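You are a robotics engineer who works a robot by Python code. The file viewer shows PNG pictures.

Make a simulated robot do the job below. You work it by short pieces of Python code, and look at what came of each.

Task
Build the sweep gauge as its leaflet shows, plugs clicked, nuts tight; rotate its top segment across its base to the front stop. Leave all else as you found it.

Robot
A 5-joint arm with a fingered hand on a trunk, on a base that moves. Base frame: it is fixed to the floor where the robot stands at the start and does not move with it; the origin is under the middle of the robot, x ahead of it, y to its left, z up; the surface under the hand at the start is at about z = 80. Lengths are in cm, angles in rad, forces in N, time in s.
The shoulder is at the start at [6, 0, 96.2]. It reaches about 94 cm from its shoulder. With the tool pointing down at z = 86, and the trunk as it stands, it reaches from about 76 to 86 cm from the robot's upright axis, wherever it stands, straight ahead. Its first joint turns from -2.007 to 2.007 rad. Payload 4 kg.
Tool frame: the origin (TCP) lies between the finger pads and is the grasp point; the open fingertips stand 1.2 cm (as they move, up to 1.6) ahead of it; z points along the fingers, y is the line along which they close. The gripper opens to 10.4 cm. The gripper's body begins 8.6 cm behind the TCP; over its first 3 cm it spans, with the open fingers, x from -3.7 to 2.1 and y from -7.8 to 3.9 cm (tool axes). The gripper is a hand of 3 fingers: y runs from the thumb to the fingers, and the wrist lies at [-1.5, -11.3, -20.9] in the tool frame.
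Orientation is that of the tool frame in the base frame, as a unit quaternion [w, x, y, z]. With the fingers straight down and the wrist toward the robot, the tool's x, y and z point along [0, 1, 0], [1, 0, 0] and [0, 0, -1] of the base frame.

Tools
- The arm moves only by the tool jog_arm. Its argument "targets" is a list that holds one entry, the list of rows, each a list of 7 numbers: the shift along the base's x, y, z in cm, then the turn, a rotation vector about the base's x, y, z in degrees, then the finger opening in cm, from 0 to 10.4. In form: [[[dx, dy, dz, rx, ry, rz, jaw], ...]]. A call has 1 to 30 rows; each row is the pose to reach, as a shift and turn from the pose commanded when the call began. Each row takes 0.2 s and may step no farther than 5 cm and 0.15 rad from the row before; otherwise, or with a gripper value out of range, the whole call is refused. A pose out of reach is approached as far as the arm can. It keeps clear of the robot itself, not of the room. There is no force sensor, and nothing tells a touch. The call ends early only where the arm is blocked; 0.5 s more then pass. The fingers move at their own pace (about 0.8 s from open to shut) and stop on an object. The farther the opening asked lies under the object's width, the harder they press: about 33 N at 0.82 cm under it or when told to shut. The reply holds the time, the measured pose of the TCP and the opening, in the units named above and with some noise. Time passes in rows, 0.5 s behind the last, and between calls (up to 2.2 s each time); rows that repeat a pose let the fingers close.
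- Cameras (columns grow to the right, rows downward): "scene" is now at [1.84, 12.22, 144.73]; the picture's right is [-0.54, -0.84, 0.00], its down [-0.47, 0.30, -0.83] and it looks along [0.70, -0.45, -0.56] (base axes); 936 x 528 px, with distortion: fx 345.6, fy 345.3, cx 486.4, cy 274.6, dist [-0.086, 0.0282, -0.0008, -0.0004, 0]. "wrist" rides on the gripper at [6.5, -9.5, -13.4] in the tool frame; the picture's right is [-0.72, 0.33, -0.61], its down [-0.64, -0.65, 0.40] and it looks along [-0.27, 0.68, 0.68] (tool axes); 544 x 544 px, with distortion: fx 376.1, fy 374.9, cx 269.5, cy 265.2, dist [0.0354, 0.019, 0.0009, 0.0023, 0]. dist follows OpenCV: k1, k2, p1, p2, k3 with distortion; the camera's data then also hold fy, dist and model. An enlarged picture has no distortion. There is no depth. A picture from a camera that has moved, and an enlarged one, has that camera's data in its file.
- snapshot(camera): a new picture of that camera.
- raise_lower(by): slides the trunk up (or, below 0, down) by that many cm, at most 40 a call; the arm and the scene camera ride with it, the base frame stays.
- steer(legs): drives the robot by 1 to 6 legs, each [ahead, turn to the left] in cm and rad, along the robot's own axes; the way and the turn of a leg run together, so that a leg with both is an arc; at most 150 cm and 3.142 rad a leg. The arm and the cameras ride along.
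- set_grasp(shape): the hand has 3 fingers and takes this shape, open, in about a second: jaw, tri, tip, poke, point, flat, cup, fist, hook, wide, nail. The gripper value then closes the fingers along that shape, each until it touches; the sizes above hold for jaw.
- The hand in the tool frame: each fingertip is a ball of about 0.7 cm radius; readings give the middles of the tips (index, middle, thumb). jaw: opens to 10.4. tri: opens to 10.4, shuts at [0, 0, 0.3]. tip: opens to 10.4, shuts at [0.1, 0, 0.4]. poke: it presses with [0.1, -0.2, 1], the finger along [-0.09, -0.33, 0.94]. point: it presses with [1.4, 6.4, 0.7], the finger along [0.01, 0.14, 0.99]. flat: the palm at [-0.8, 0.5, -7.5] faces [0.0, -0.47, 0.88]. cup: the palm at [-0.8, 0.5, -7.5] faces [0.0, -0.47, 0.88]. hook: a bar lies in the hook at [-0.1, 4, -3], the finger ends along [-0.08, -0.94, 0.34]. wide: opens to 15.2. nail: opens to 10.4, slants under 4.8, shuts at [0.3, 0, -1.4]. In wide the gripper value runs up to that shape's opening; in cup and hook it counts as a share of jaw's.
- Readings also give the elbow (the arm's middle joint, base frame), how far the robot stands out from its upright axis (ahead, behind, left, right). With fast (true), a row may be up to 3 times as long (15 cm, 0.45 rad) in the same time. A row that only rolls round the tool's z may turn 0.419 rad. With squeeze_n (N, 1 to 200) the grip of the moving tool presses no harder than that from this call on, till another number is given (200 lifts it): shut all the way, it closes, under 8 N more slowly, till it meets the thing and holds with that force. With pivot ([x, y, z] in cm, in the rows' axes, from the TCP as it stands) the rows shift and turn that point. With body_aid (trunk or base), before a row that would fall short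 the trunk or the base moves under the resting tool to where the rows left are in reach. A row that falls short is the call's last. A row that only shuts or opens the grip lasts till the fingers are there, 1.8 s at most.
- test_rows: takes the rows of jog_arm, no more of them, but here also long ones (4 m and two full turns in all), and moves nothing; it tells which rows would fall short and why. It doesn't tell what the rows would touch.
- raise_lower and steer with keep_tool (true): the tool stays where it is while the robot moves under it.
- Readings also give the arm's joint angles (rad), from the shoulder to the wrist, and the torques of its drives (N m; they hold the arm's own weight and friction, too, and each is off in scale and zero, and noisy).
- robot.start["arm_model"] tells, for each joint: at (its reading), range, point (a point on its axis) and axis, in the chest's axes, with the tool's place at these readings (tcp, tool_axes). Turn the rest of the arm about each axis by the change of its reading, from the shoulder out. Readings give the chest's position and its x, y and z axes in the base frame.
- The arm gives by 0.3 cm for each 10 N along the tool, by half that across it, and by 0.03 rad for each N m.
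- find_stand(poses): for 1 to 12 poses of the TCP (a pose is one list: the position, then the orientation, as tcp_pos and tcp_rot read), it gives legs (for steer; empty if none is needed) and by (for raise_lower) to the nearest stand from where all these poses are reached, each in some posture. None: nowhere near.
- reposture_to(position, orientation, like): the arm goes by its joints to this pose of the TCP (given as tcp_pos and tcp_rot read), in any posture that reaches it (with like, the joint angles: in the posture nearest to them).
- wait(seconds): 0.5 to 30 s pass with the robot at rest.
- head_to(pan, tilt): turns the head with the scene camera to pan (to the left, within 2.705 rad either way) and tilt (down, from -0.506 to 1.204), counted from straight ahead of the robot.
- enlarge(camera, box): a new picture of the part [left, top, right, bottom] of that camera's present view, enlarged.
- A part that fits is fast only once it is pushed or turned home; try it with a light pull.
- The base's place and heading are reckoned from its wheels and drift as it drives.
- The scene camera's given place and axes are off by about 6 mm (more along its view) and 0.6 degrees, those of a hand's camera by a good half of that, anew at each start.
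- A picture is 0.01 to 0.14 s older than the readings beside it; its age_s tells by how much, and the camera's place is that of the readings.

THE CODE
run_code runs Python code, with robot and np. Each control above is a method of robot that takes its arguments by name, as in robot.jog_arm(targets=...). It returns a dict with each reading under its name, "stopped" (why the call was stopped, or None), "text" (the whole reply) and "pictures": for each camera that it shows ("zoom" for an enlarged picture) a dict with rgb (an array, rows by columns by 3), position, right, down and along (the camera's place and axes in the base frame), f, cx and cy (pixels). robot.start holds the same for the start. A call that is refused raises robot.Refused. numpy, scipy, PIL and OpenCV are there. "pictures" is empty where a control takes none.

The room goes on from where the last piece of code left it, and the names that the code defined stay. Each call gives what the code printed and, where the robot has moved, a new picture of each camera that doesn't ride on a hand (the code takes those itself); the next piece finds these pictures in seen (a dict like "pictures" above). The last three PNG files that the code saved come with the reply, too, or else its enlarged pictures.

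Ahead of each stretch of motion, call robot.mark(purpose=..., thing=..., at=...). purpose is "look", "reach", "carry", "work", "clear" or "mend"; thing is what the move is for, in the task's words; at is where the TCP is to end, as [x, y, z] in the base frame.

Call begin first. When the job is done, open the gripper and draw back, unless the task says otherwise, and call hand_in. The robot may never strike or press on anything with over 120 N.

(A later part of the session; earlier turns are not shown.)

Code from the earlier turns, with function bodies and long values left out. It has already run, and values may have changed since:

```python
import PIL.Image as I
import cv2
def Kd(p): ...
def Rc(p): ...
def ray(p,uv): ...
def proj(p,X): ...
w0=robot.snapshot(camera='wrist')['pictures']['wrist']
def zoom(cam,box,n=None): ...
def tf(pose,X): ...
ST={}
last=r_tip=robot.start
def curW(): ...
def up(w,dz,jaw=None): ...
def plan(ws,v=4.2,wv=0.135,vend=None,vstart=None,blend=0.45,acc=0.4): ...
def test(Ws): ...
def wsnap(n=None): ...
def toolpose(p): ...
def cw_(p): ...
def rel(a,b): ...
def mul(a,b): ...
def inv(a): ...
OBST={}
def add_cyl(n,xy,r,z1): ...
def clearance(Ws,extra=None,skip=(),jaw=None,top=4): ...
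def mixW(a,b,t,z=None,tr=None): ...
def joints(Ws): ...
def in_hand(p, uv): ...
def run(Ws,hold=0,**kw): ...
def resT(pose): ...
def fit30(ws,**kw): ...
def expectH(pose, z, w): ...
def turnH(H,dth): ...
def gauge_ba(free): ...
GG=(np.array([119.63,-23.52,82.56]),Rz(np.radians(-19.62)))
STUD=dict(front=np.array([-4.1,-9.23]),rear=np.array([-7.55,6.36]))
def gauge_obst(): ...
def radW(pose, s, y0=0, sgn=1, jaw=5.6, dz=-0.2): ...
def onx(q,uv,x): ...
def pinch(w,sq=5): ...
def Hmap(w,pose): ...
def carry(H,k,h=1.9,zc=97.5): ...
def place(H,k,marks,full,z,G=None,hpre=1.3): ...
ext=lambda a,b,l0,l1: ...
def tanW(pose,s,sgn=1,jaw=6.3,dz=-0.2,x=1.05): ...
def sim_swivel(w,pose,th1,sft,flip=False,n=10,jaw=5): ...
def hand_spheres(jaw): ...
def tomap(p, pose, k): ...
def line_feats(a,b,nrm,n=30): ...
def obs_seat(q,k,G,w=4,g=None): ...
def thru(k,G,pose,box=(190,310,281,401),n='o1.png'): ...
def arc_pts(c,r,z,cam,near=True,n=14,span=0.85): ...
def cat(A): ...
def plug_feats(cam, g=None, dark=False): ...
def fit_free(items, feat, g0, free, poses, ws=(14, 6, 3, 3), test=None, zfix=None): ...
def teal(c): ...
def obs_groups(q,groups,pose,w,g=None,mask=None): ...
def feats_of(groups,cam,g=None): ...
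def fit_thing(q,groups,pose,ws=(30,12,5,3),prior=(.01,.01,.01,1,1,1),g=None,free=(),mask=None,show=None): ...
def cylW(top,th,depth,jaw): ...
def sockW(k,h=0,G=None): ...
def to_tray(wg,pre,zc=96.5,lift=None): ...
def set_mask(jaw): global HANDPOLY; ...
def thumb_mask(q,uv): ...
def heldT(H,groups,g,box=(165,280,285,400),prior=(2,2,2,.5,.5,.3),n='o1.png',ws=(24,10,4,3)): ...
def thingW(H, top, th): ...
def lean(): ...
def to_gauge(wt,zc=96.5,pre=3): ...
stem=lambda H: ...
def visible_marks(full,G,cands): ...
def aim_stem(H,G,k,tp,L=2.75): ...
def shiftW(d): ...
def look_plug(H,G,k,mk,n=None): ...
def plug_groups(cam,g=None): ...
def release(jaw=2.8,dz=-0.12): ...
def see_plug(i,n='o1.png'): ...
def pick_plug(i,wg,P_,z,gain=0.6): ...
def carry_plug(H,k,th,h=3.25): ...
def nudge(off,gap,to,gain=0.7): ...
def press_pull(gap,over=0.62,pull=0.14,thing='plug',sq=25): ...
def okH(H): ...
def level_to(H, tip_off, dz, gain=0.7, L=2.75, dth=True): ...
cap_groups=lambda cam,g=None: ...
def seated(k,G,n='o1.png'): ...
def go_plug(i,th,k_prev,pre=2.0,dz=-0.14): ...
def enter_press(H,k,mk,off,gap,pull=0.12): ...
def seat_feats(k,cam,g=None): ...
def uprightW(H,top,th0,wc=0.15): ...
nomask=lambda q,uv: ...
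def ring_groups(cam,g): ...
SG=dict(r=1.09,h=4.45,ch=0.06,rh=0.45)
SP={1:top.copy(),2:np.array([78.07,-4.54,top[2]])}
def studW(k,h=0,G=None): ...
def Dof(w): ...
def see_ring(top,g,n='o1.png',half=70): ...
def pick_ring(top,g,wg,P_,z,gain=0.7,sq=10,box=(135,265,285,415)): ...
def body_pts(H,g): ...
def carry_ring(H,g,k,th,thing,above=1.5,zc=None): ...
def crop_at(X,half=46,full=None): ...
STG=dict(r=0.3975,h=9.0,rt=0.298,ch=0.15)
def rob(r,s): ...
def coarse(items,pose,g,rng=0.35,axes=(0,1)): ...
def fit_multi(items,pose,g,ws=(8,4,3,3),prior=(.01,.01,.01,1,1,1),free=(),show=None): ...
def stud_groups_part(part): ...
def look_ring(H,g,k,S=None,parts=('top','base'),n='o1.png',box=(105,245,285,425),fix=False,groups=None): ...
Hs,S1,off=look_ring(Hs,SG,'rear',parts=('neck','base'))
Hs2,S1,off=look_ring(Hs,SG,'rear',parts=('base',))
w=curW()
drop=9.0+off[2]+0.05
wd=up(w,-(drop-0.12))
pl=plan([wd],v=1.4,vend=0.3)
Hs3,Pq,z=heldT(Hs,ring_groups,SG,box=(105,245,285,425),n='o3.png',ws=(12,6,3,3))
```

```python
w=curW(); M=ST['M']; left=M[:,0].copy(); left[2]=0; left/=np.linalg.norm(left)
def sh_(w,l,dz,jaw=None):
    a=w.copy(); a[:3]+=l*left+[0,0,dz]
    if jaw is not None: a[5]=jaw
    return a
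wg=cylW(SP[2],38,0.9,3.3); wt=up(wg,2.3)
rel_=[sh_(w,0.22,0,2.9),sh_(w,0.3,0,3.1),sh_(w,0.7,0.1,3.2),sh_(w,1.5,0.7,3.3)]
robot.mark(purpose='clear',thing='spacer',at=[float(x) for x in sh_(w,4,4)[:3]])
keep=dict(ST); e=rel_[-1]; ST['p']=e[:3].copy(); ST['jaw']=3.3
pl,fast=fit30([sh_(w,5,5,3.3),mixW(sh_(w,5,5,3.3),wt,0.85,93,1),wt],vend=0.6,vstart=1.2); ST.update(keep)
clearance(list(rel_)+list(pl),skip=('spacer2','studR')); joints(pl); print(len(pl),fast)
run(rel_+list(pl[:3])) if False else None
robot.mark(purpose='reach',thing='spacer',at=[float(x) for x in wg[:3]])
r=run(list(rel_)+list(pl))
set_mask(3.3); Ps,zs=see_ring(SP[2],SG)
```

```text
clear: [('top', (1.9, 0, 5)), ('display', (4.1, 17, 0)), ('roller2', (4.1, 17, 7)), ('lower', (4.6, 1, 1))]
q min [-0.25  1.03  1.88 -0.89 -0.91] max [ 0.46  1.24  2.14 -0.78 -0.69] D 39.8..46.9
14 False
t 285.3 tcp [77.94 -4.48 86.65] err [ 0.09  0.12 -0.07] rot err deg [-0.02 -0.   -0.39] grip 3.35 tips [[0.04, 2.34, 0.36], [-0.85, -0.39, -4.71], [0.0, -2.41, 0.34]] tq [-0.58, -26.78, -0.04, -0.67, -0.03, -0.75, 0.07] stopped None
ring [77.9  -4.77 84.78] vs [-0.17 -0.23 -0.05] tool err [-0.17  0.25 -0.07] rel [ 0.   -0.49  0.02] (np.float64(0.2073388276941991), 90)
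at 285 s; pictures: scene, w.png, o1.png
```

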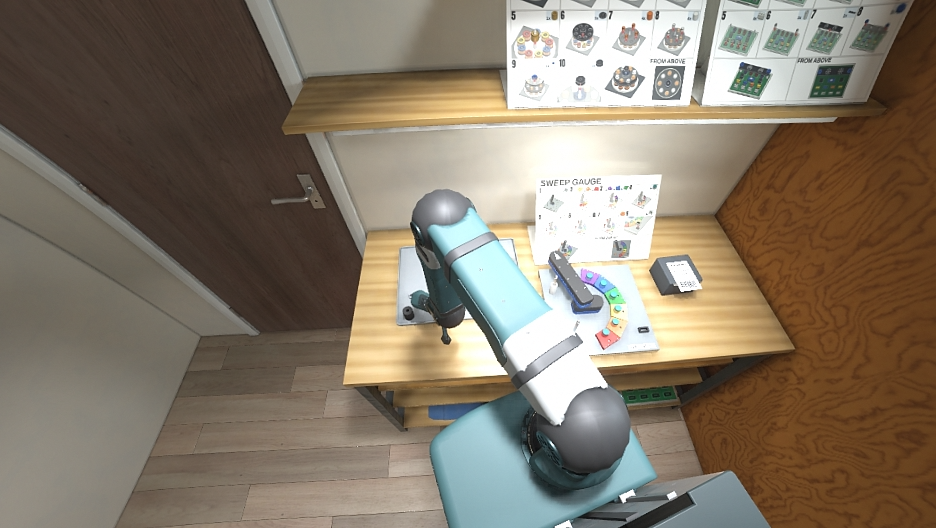

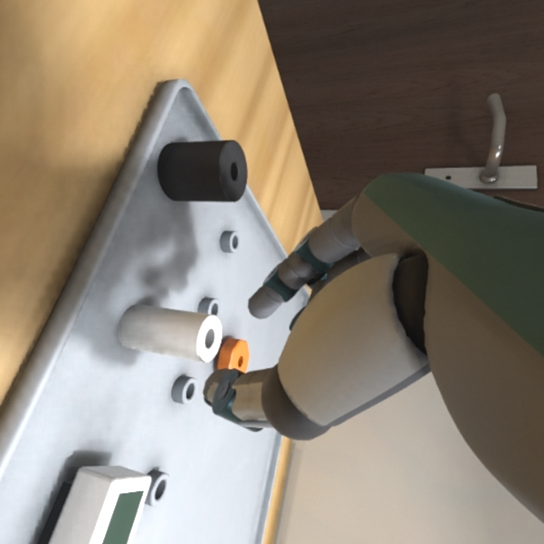

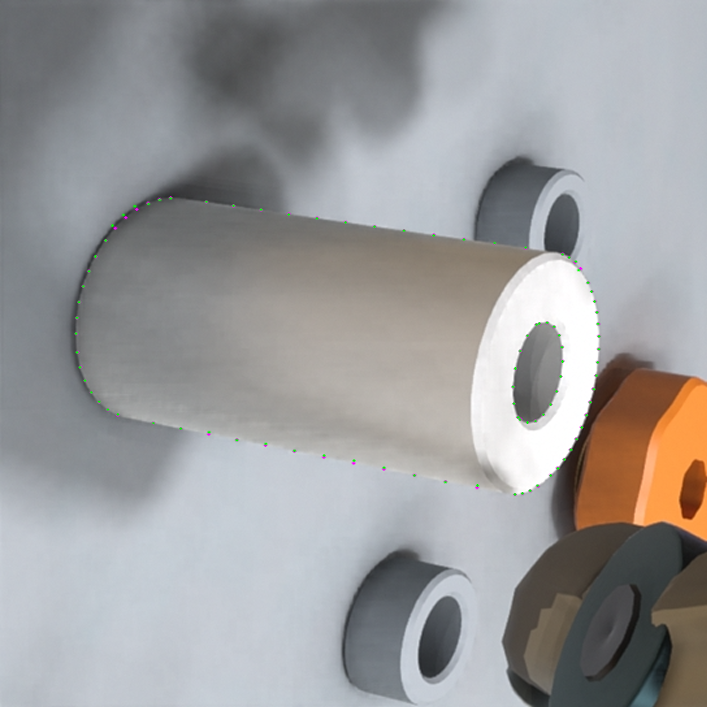

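```python
DSa=zoom('wrist',(20,404,160,544),'d1.png'); sc=zoom('scene',(525,240,675,365),'s1.png')
OBST['studR']=OBST['studR']; add_cyl('studR',studW('rear'),0.4,91.6); add_cyl('spR',studW('rear'),1.1,87.05)
Hs=pick_ring(SP[2],SG,wg,Ps,zs,gain=0.85)
```

```text
t 287.7 tcp [77.92 -4.95 84.5 ] err [0.07 0.06 0.08] rot err deg [-0.1   0.08 -0.35] grip 1.57 tips [[0.11, 1.33, 0.41], [-0.9, -0.44, -5.23], [0.0, -1.73, 0.29]] tq [-0.37, -26.77, -0.12, -0.74, -0.04, -0.76, 0.02] stopped None
thing [78.03 -4.82 84.76] axis [-0.02  0.4 ] in tool [-0.4  -0.23 -0.13] e 0.15 n 68 sd [0.21 0.09] [0.   0.02 0.01]
at 288 s; pictures: scene, d1.png, s1.png, o1.png
```

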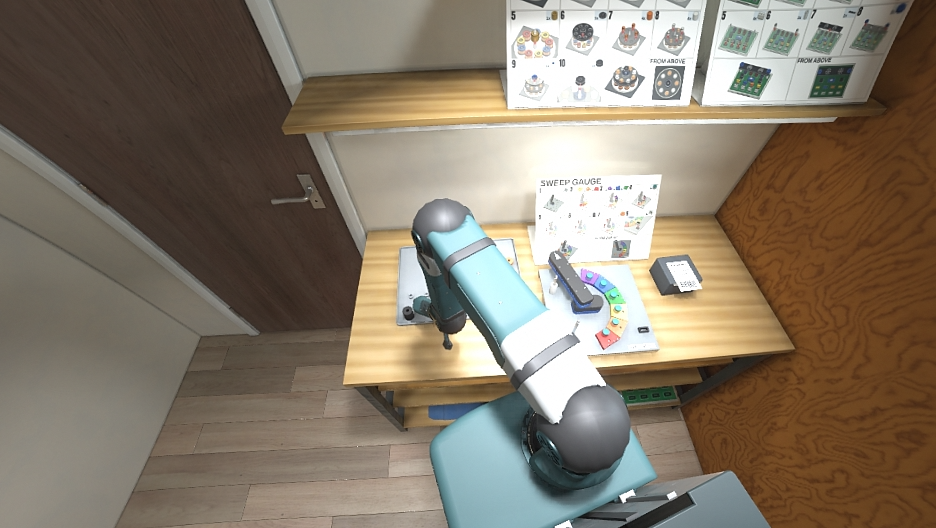

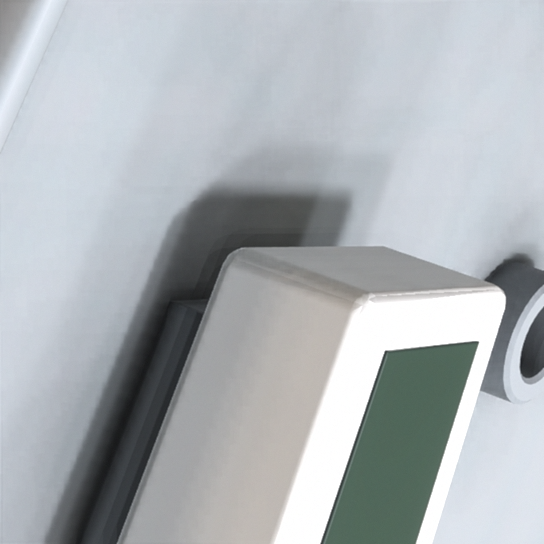

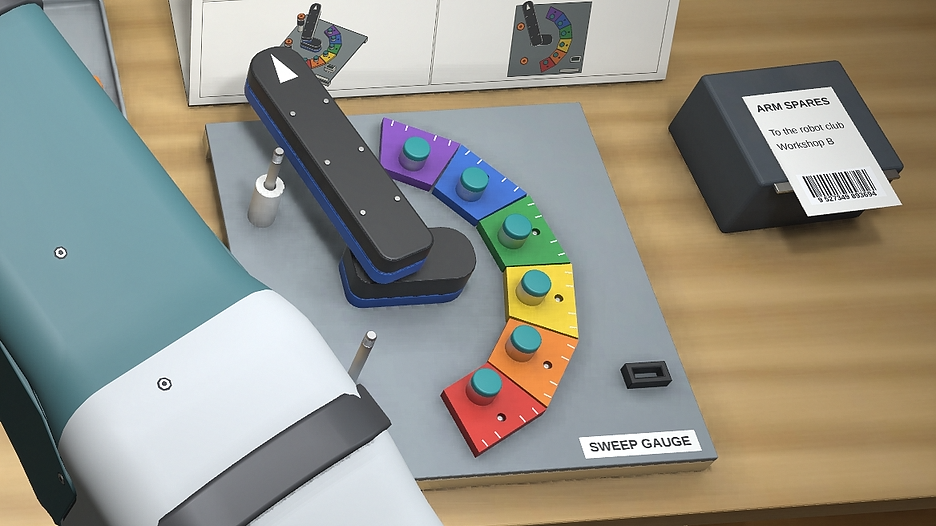

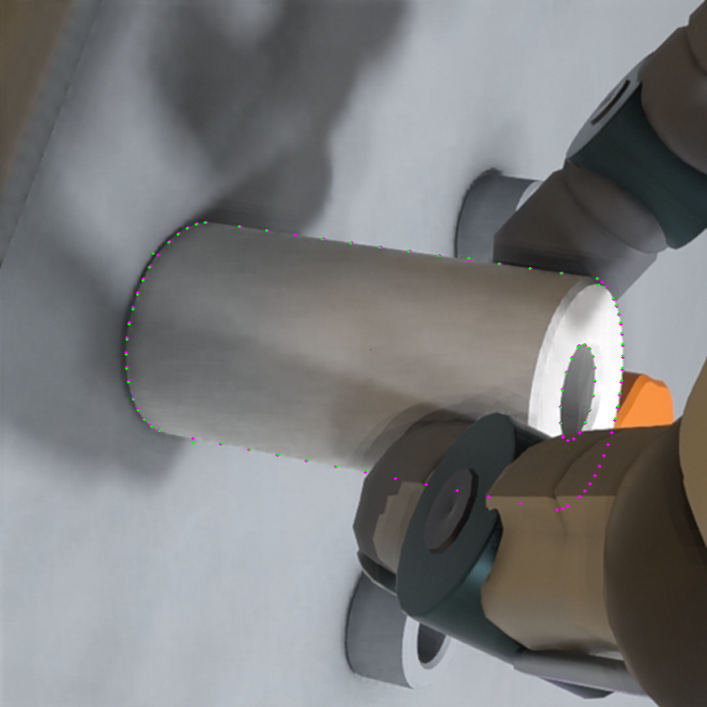

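```python
OBST.pop('spacer2',None)
wt_=uprightW(Hs,studW('front',9.0+1.3+SG['h']),38)
pl=carry_ring(Hs,SG,'front',38,'spacer',above=1.3,zc=wt_[2]+0.9)
t=test(pl)
if min(Dof(w) for w in pl)>26.9:
    r=run(pl); full=wsnap('w.png'); Hs,S1,off=look_ring(Hs,SG,'front')
```

```text
dc,beta [-0.32 -0.38] res [-0.    0.   -0.05]
dc,beta [-0.32 -0.38] res [-0.    0.   -0.05]
clear: [('studF', (1.5, 12, 20)), ('display', (6.4, 0, 17)), ('top', (7.1, 12, 19)), ('rimF', (8.3, 0, 21))]
q min [-0.25  0.9   1.89 -1.22 -0.91] max [ 0.66  1.25  2.56 -0.86 -0.91] D 27.2..46.7
15 False
15 rows: every row is in reach
fingertips at the last pose, as now bent (base frame): [[112.8, -29.3, 96.7], [110.0, -30.9, 101.7], [112.7, -32.3, 96.8]]
t 291.2 tcp [112.4  -30.56  97.1 ] err [-0.04  0.04  0.09] rot err deg [ 0.04 -0.09  0.15] grip 1.57 tips [[0.11, 1.33, 0.41], [-0.88, -0.27, -5.76], [0.0, -1.73, 0.29]] tq [0.29, -19.77, -0.14, 0.95, -0.04, -0.81, 0.04] stopped None
thing [112.53 -30.75  97.33] axis [-0.11  0.36] in tool [-0.4  -0.25 -0.18] e 0.16 n 68 sd [0.18 0.22] [0.02 0.02 0.01]
stud [112.71 -30.64  82.46] (0.11, [44, 38]) sd [0.01 0.01 0.02] bottom - stud top [-0.16 -0.14  1.42]
at 291 s; pictures: scene, w.png, o2.png, o1.png
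```

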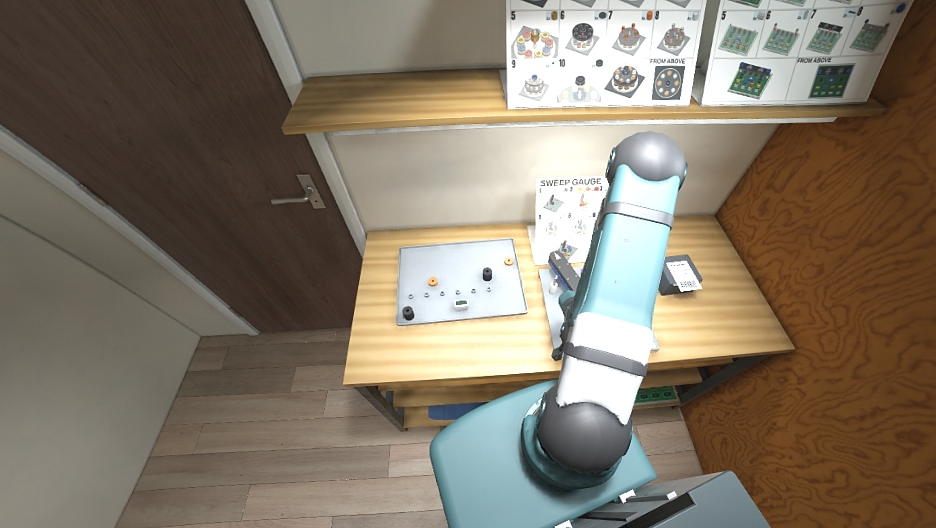

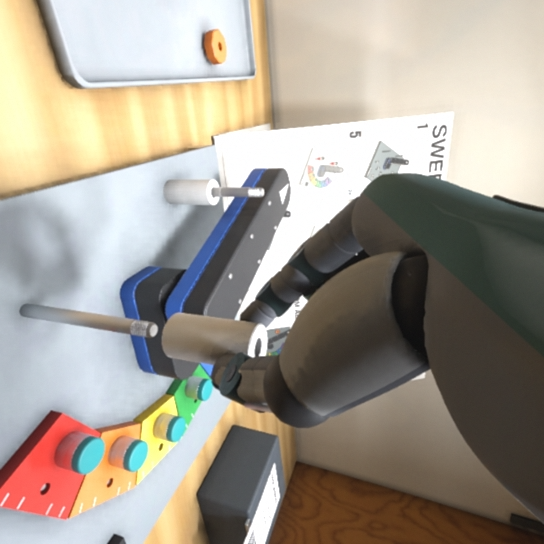

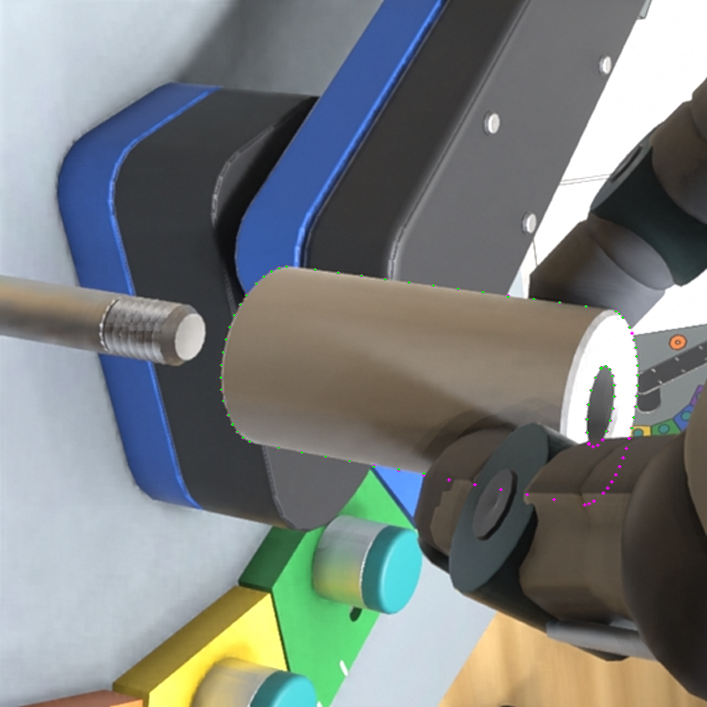

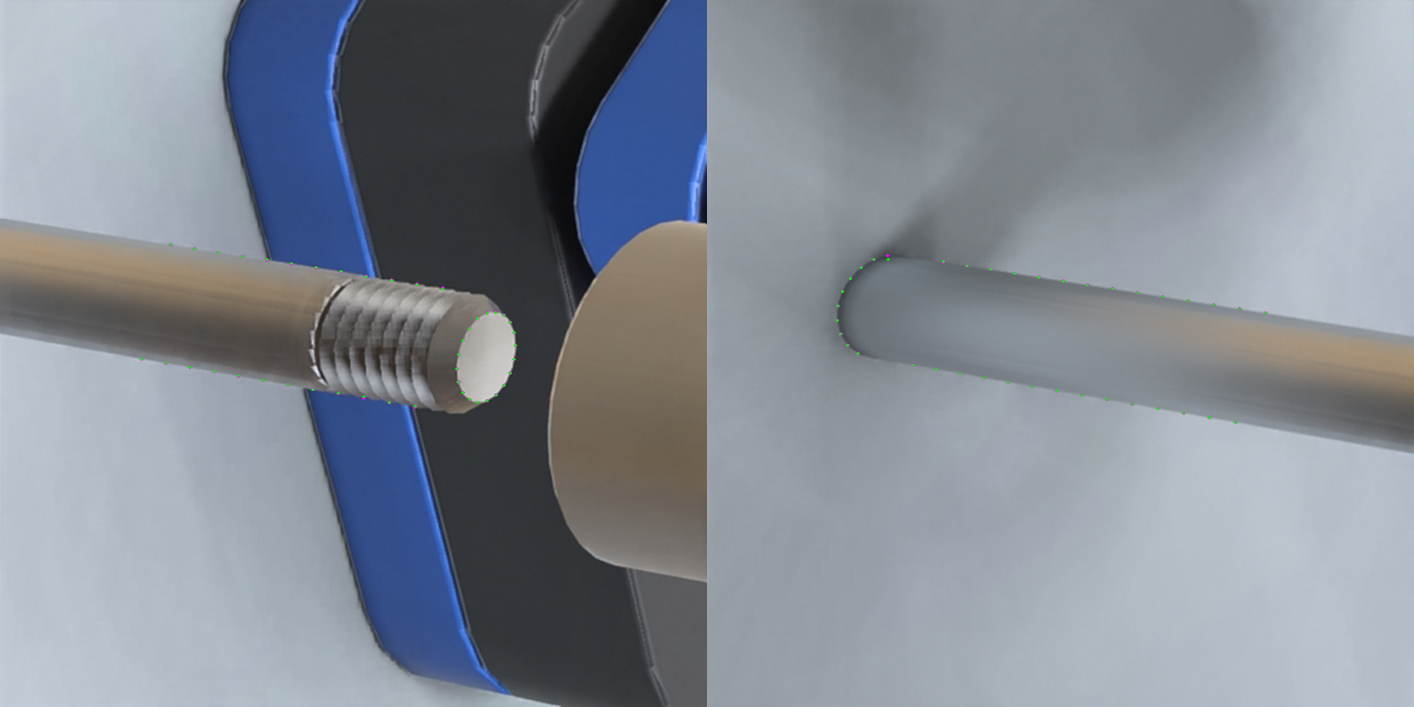

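```python
STUD['front']=(tf(inv(GG),[[112.68,-30.68,82.56]])[0][:2]); print(STUD)
nudge(off,off[2],0.7,0.8)
Hs,S1,off=look_ring(Hs,SG,'front',parts=('neck','base'))
if np.linalg.norm(off[:2])<0.12:
    w=curW(); w[:2]-=0.7*off[:2]
    run([up(w,-0.3),up(w,-0.7),up(w,-1.2),up(w,-1.75)])
    Hs2,S1,off=look_ring(Hs,SG,'front',parts=('base',))
```

```text
{'front': array([-4.14, -9.08]), 'rear': array([-7.59,  6.58])}
t 292.1 tcp [112.55 -30.4   96.24] err [-0.02  0.08 -0.05] rot err deg [ 0.15 -0.2  -0.14] grip 1.57 tips [[0.11, 1.33, 0.41], [-0.88, -0.27, -5.76], [0.0, -1.73, 0.29]] tq [0.09, -20.71, -0.07, 1.08, -0.03, -0.76, -0.03] stopped None
thing [112.72 -30.55  96.61] axis [0.03 0.4 ] in tool [-0.4  -0.24 -0.17] e 0.14 n 68 sd [0.17 0.21] [0.02 0.02 0.01]
stud [112.62 -30.53  82.51] (0.12, [36, 38]) sd [0.02 0.01 0.02] bottom - stud top [ 0.08 -0.04  0.64]
t 293.4 tcp [112.59 -30.31  94.75] err [0.08 0.14 0.21] rot err deg [ 0.22 -0.24 -0.09] grip 1.32 tips [[0.06, 1.04, 0.33], [-0.88, -0.27, -5.76], [-0.01, -1.29, 0.21]] tq [-0.51, -16.98, -0.21, 1.88, -0.04, 0.09, 0.17] stopped None
thing [112.58 -30.39  95.2 ] axis [-2.6  0.1] in tool [-0.45 -0.29 -0.35] e 0.38 n 31 sd [0.88 1.26] [0.1  0.07 0.04]
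stud [112.53 -30.45  82.52] (0.11, [38]) sd [0.03 0.02 0.05] bottom - stud top [ 0.25  0.05 -0.76]
at 293 s; pictures: scene, o2.png, o1.png
```

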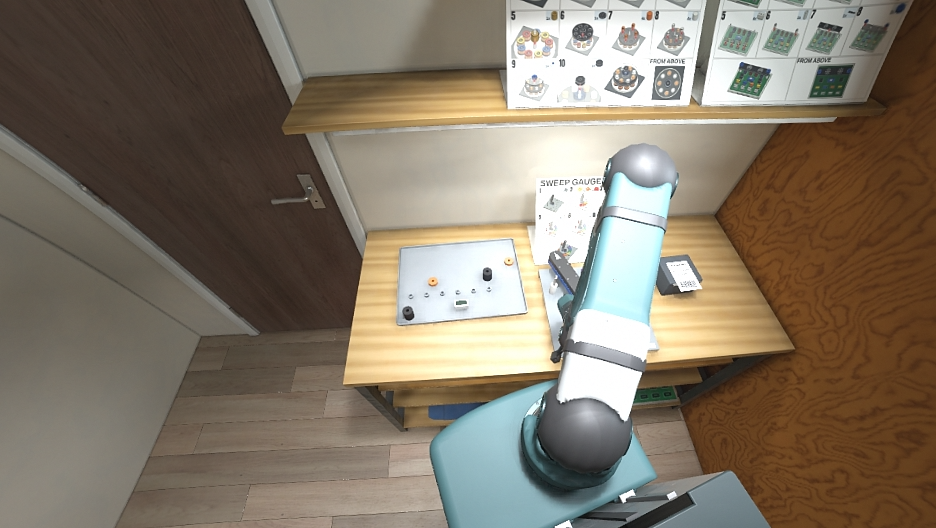

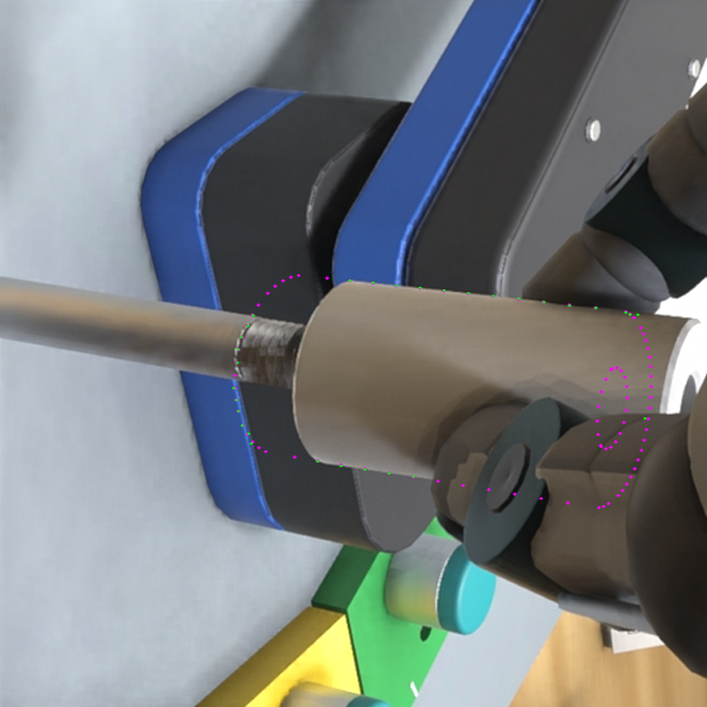

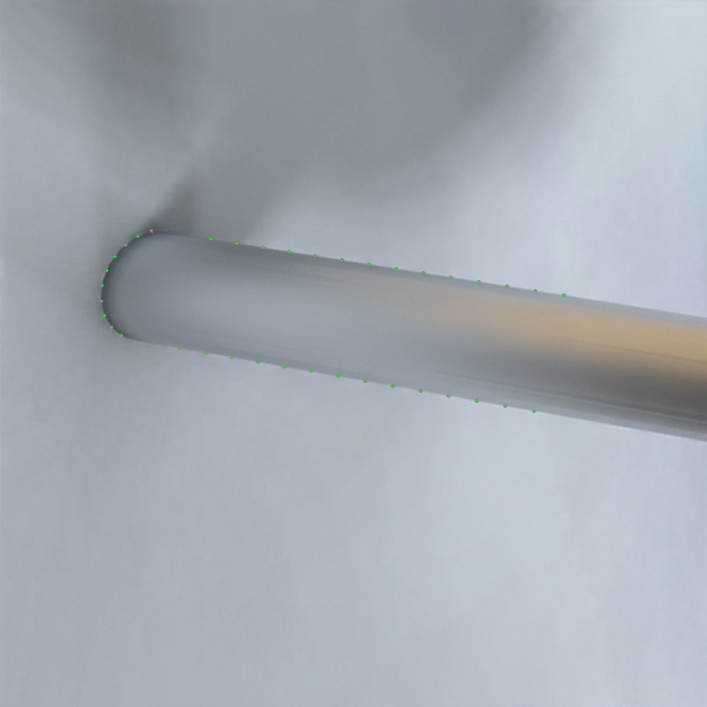

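```python
z=zoom('wrist',(140,260,310,430),'o3.png'); tp=toolpose(z)
best=None
for dx in (-0.3,0,0.3):
    Pi=mul(tp,Hs); Pi=(Pi[0]+[0,0,0.85]+dx*ST['M'][:,0]*[1,1,0],Pi[1])
    Pq,_=fit_thing(cw_(z),ring_groups,Pi,g=SG,ws=(20,10,4,3),prior=(4,4,2,.5,.5,.3),mask=thumb_mask)
    print(Pq[0],np.degrees(Pq[1][:2,2]),rel(tp,Pq)[0],fit_thing.info)
    if best is None or fit_thing.info[1]>best[0]: best=(fit_thing.info[1],Pq,fit_thing.im)
Pq=best[1]; I.fromarray(best[2]).save('o2.png')
print('bottom - stud top',tf(Pq,[[0,0,-SG['h']]])[0]-tf(S1,[[0,0,9.0]])[0]); full=wsnap('w.png')
```

```text
[112.75 -30.23  96.01] [1.57 3.11] [-1.08 -0.11 -0.88] (np.float64(0.13475777400901431), 45, array([0.38, 0.46, 2.  , 0.05, 0.04, 0.02]))
[112.75 -30.23  96.01] [1.55 3.1 ] [-1.08 -0.11 -0.88] (np.float64(0.1380260526597894), 45, array([0.38, 0.46, 2.  , 0.05, 0.04, 0.02]))
[113.79 -29.5   95.47] [13.68 11.79] [-1.53  0.66  0.17] (np.float64(0.566636782423758), 50, array([0.43, 0.53, 2.  , 0.02, 0.02, 0.02]))
bottom - stud top [ 0.19  0.03 -0.27]
at 293 s; pictures: o3.png, o2.png, w.png
```

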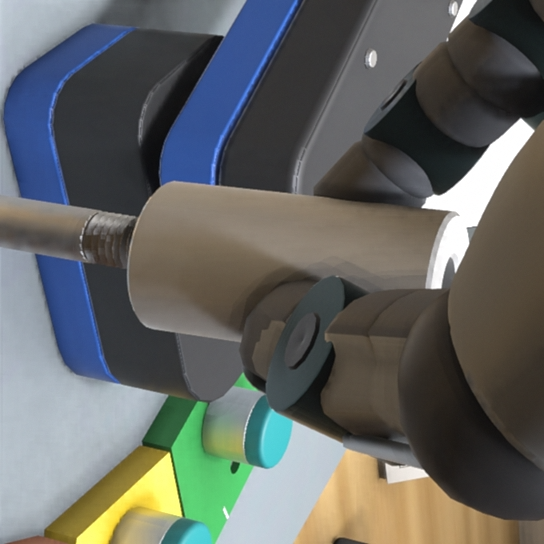

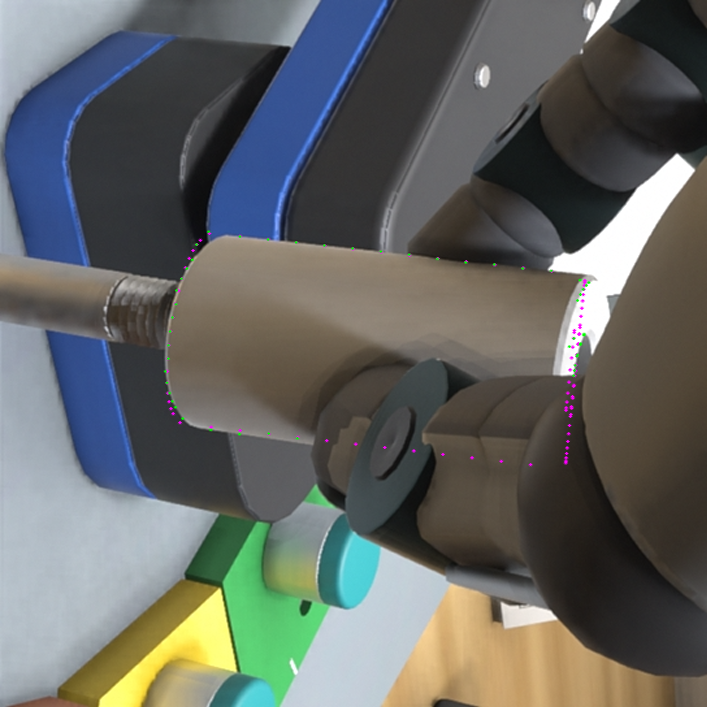

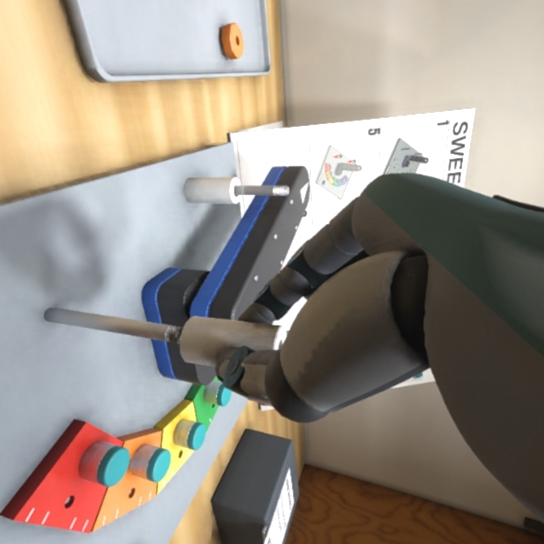

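```python
Pi=mul(tp,Hs); Pi=(Pi[0]+[0,0,0.85],Pi[1])
Pq,_=fit_thing(cw_(z),ring_groups,Pi,g=SG,ws=(20,10,4,3),prior=(4,4,2,.5,.5,.3),mask=thumb_mask); Hs=rel(tp,Pq)
Hx,S1,off=look_ring(Hs,SG,'front',parts=('neck','base'),box=(140,260,310,430),fix=True)
w=curW(); robot.mark(purpose='mend',thing='spacer',at=[float(x) for x in w[:3]+[0,0,0.8]])
run([up(w,0.35),up(w,0.8)])
Hs,S1,off=look_ring(Hs,SG,'front',parts=('neck','base'),box=(140,260,310,430))
```

```text
stud [112.55 -30.44  82.49] (0.14, [34, 38]) sd [0.01 0.01 0.02] bottom - stud top [ 0.09 -0.04  0.08]
t 294.0 tcp [112.64 -30.3   95.44] err [0.13 0.15 0.1 ] rot err deg [ 0.11 -0.2  -0.13] grip 1.04 tips [[0.04, 1.08, 0.36], [-0.88, -0.27, -5.76], [0.27, -1.33, 0.12]] tq [-0.04, -20.74, -0.17, 1.12, -0.02, -0.77, 0.0] stopped None
thing [112.46 -30.67  96.54] axis [3.65 1.23] in tool [-0.87 -0.34 -1.01] e 0.18 n 42 sd [0.57 0.66] [0.06 0.04 0.03]
stud [112.54 -30.61  82.5 ] (0.21, [36, 38]) sd [0.01 0.01 0.02] bottom - stud top [-0.38 -0.16  0.6 ]
at 294 s; pictures: scene, o2.png, o1.png
```

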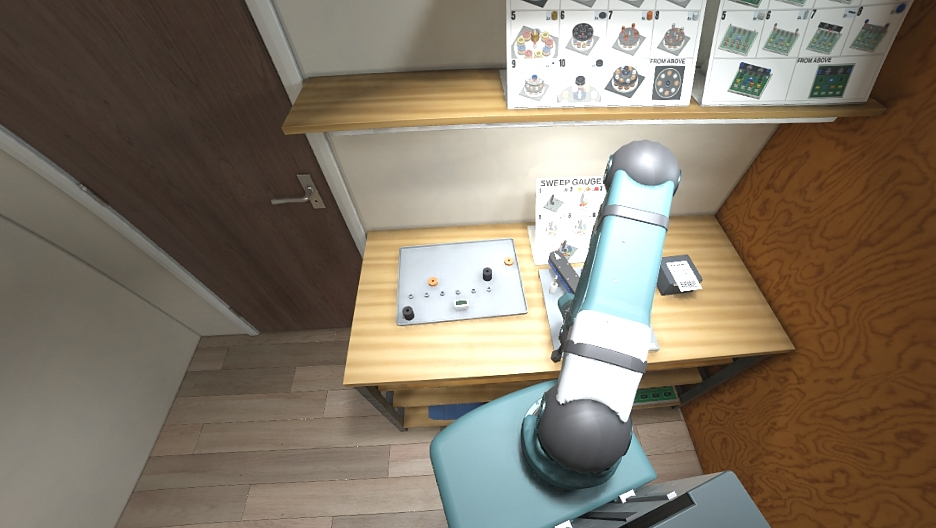

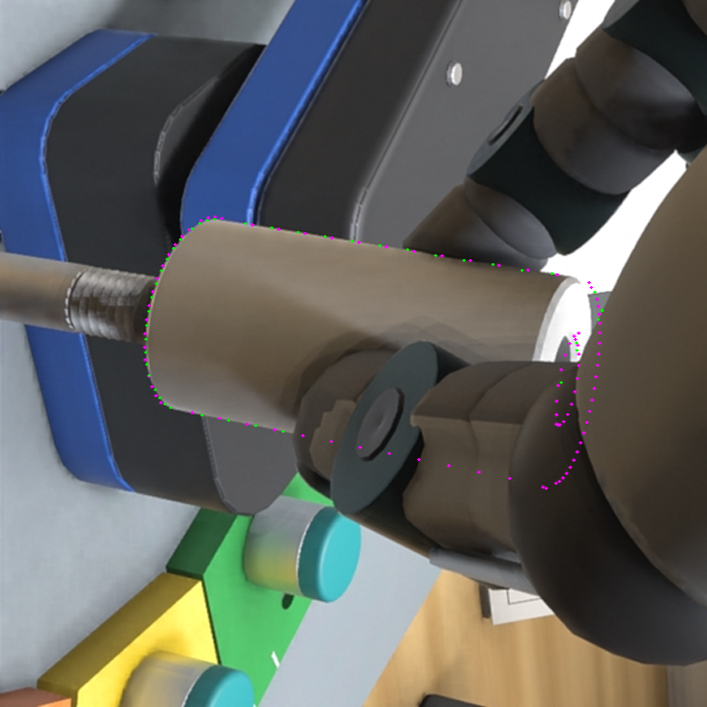

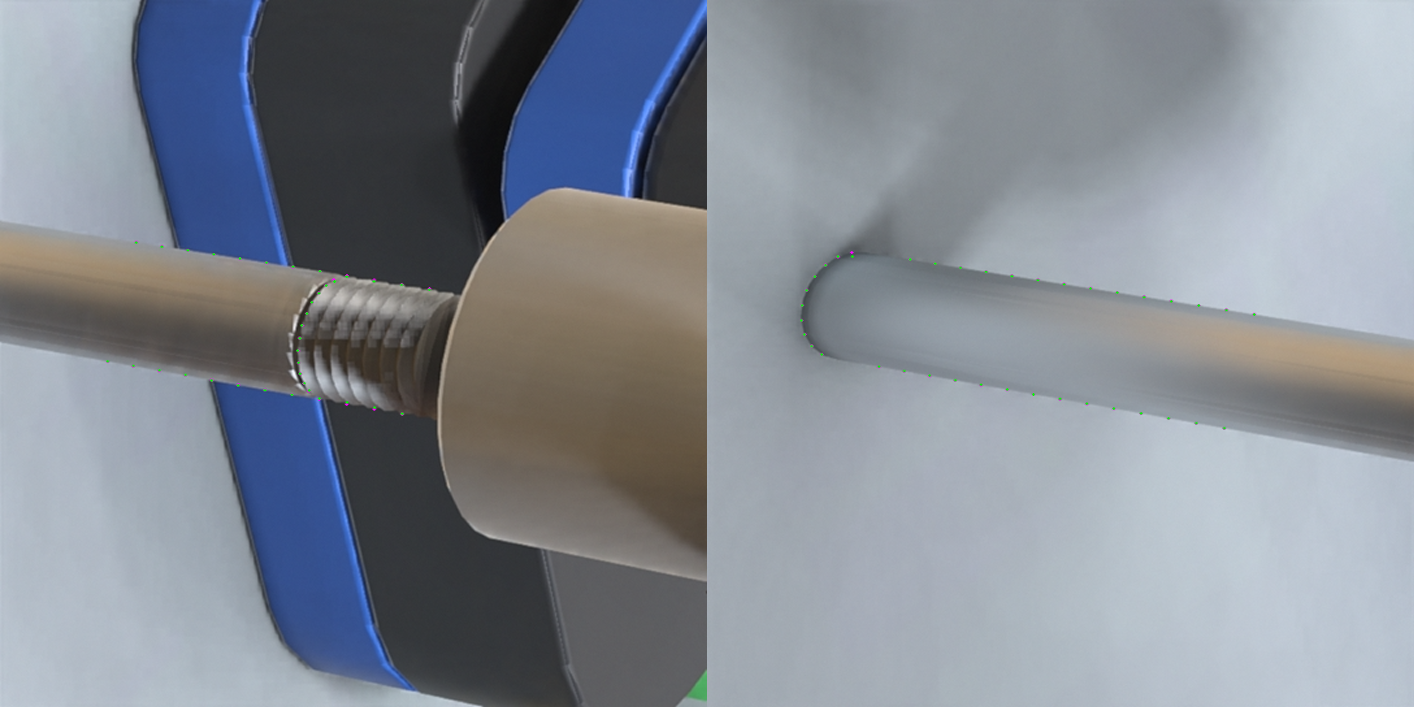

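```python
def ring_groups2(cam,g):
    A=ring_groups(cam,g); return A+[(arc_pts((0,0),g['r'],-g['ch'],cam,n=26,span=0.92),lambda a,b:a.mean()>b.mean()+25)]
THUMB_EXTRA=np.array([(208,375),(222,352),(246,341),(250,347),(277,346),(281,335),(300,292),(330,255),(544,150),(544,520),(262,430),(215,402)],'f4')
_tm=thumb_mask
def thumb_mask(q,uv):
    v=ray(q,uv)@Rc(q); K,d=Kd(w0); u=cv2.projectPoints(v,np.zeros(3),np.zeros(3),K,d)[0].reshape(-1,2)
    m=_tm(q,uv)
    if THUMB_EXTRA is not None: m|=np.array([cv2.pointPolygonTest(THUMB_EXTRA,(float(a),float(b)),False)>=0 for a,b in u])
    return m
z=zoom('wrist',(160,280,295,415)); tp=toolpose(z)
Pi=mul(tp,Hs); Pi=(Pi[0]-[0,0,0.1],Pi[1])
Pq,_=fit_multi([(cw_(z),ring_groups2,thumb_mask)],Pi,SG,ws=(20,10,4,3,3),prior=(4,4,2,.5,.5,.3),show='o2.png'); print(Pq[0],np.degrees(Pq[1][:2,2]),rel(tp,Pq)[0],fit_multi.info)
print('bottom - stud top',tf(Pq,[[0,0,-SG['h']]])[0]-tf(S1,[[0,0,9.0]])[0])
```

```text
[112.73 -30.5   96.34] [3.44 1.17] [-0.95 -0.16 -0.69] (0.15, [56], array([0.21, 0.19, 2.  , 0.02, 0.02, 0.01]))
bottom - stud top [-0.09  0.02  0.4 ]
at 294 s; pictures: o2.png
```

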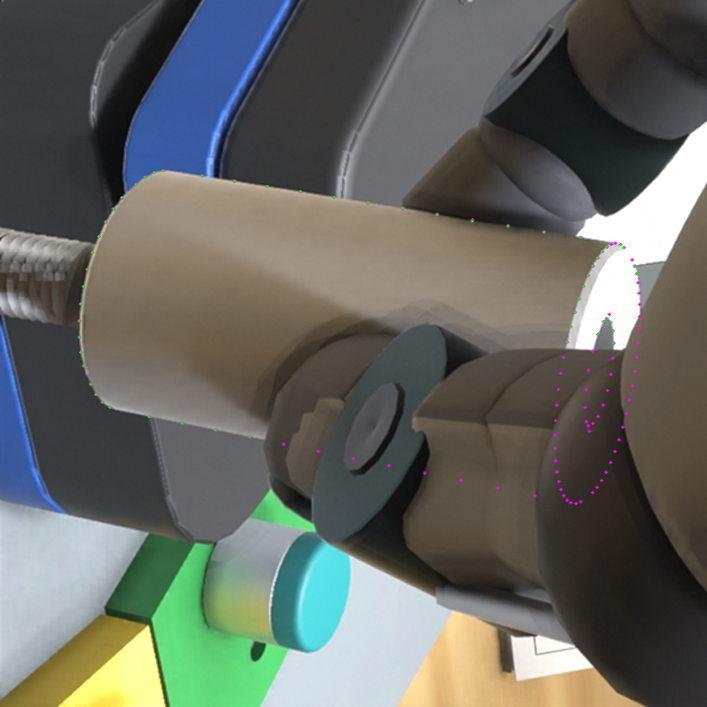

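```python
Hs=rel(tp,Pq); off=tf(Pq,[[0,0,-SG['h']]])[0]-tf(S1,[[0,0,9.0]])[0]
def look_ring(H,g,k,parts=('top','base'),n='o1.png',box=(105,245,285,425),groups=None,prior=(2,2,2,.5,.5,.3)):
    S=(studW(k,0),GG[1]); full=wsnap(); z=zoom('wrist',box); tp=toolpose(z)
    Pq,_=fit_multi([(cw_(z),groups or ring_groups2,thumb_mask)],mul(tp,H),g,ws=(14,7,3,3),prior=prior,show='o2.png'); H=rel(tp,Pq)
    print('thing',Pq[0],'axis',np.degrees(Pq[1][:2,2]),'in tool',H[0],fit_multi.info)
    def hid(q,uv):
        m=in_hand(q,uv); a=np.linspace(0,2*np.pi,24); ring=np.c_[np.cos(a),np.sin(a),0*a]*(g['r']+0.08)
        poly=cv2.convexHull(proj(q,tf(Pq,np.vstack([ring,ring-[0,0,g['h']+0.05]]))).astype('f4'))
        return m|np.array([cv2.pointPolygonTest(poly,(float(a),float(b)),False)>=0 for a,b in uv])
    it=[(cw_(crop_at(tf(S,[[0,0,2 if p=='base' else 8.0]])[0],full=full)),stud_groups_part(p),hid) for p in parts]
    S=coarse(it,S,STG); S,_=fit_multi(it,S,STG,prior=(.1,.1,.01,1,1,.07),show=n); bot=tf(Pq,[[0,0,-g['h']]])[0]; off=bot-tf(S,[[0,0,STG['h']]])[0]
    print('stud',S[0],np.degrees(S[1][:2,2]),fit_multi.info[:2],'sd',fit_multi.info[2][3:6],'bottom - stud top',off); return H,S,off
w=level_to(Hs,off,-0.05,gain=0.8,L=SG['h']); print(w,curW(),Dof(w))
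run([mixW(curW(),w,0.5),w],squeeze_n=7)
Hs,S1,off=look_ring(Hs,SG,'front',parts=('neck','base'),box=(160,280,295,415))
```

```text
dc,beta [ 1.57 -1.89] res [ 0.03 -0.02  0.24]
[112.38 -30.55  95.29  -0.62  -0.95   0.  ] [112.51 -30.45  95.34  -0.67  -0.91   0.  ] 29.21106757632692
t 294.8 tcp [112.49 -30.43  95.33] err [0.11 0.12 0.04] rot err deg [-0.12 -0.19 -0.01] grip 1.23 tips [[0.12, 1.04, 0.45], [-0.88, -0.27, -5.76], [0.14, -1.33, 0.18]] tq [-0.77, -21.55, -0.19, 1.67, 0.0, -0.81, 0.02] stopped None
thing [112.63 -30.63  96.47] axis [-0.81  0.87] in tool [-1.   -0.22 -0.74] (0.16, [53], array([0.21, 0.23, 2.  , 0.03, 0.02, 0.01]))
stud [112.65 -30.58  82.47] [-0.05  0.02] (0.17, [36, 38]) sd [0.01 0.01 0.02] bottom - stud top [ 0.06 -0.12  0.55]
at 295 s; pictures: scene, o2.png, o1.png
```

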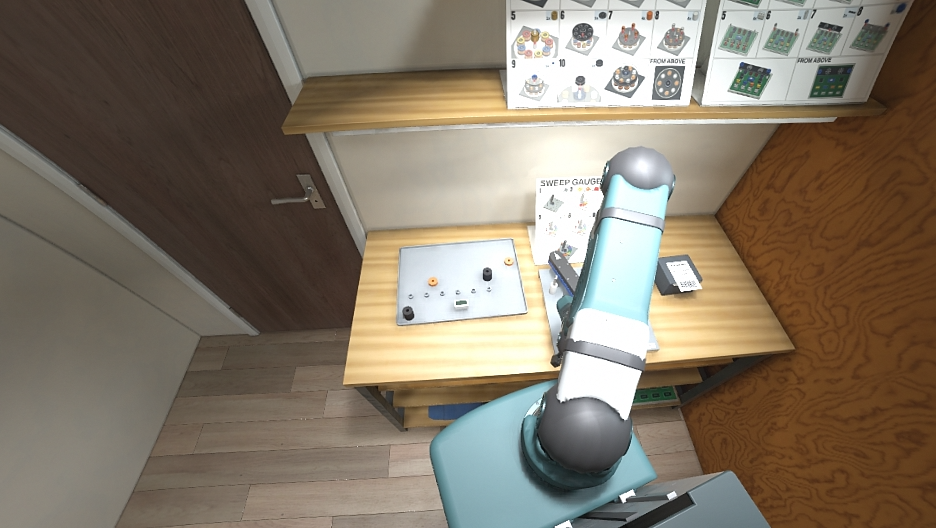

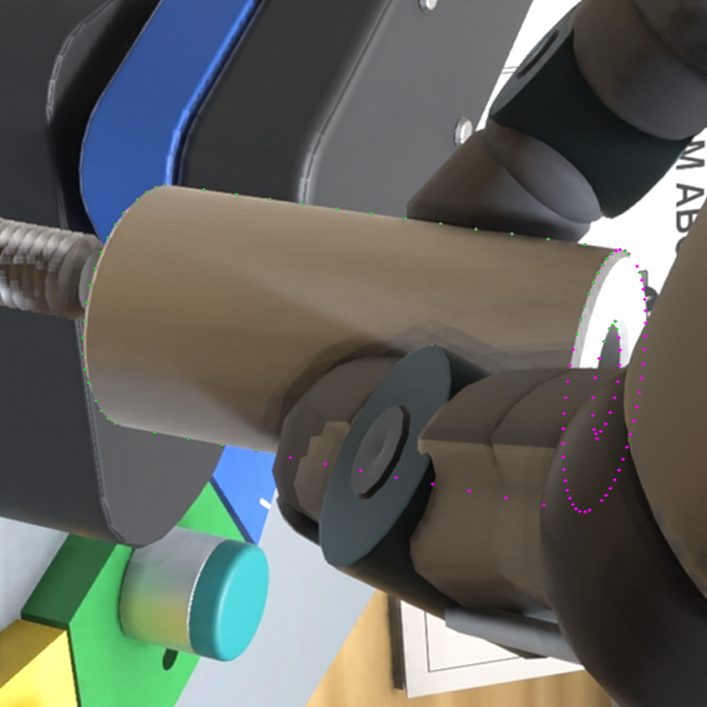

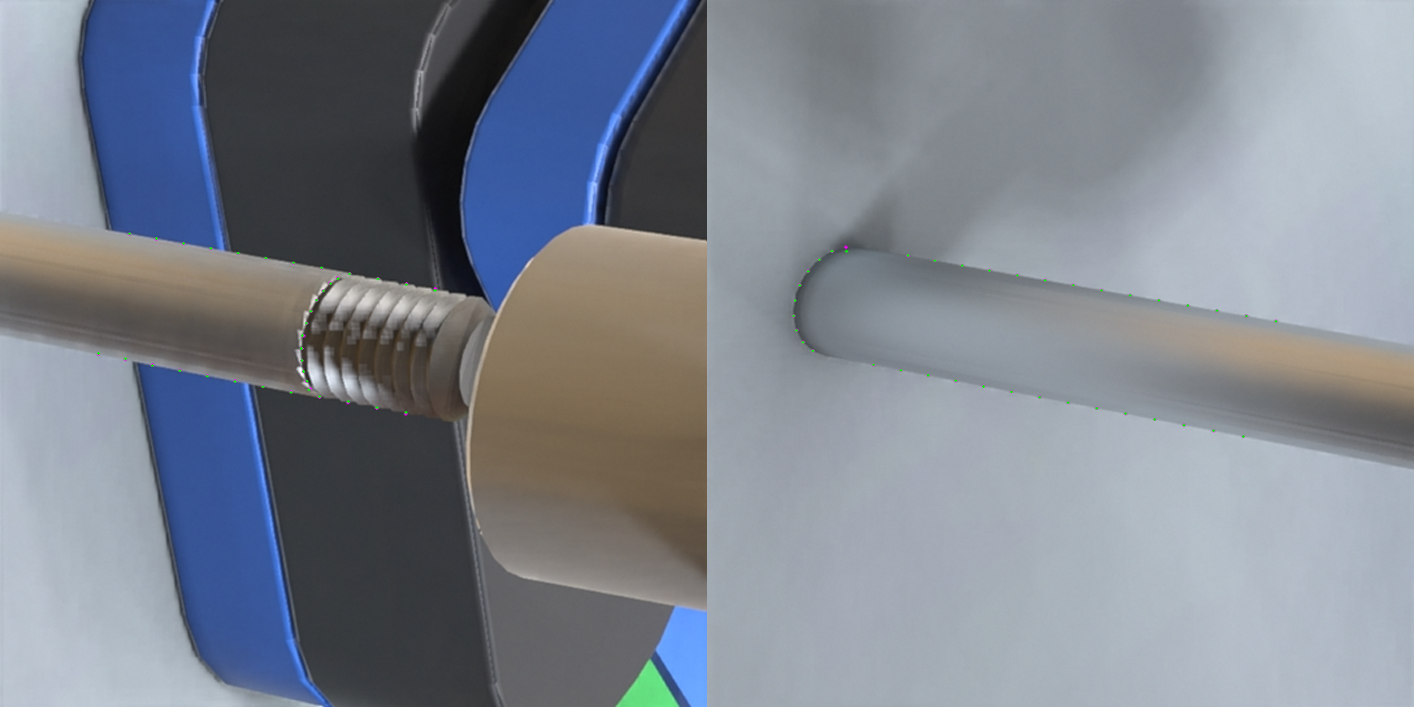

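```python
nudge(off,off[2],0.2,0.9)
Hs,S1,off=look_ring(Hs,SG,'front',parts=('neck','base'),box=(160,280,295,415))
```

```text
t 295.6 tcp [112.38 -30.42  94.98] err [0.05 0.03 0.04] rot err deg [-0.05 -0.05 -0.02] grip 1.21 tips [[0.12, 1.04, 0.45], [-0.88, -0.27, -5.76], [0.1, -1.42, 0.32]] tq [-0.33, -21.45, -0.07, 1.6, -0.05, -0.8, 0.03] stopped None
thing [112.61 -30.44  96.14] axis [-0.67  0.91] in tool [-1.03 -0.22 -0.72] (0.14, [51], array([0.25, 0.27, 2.  , 0.04, 0.03, 0.02]))
stud [112.63 -30.47  82.53] [-0.05 -0.01] (0.18, [34, 38]) sd [0.01 0.01 0.02] bottom - stud top [ 0.04 -0.04  0.16]
at 296 s; pictures: scene, o2.png, o1.png
```

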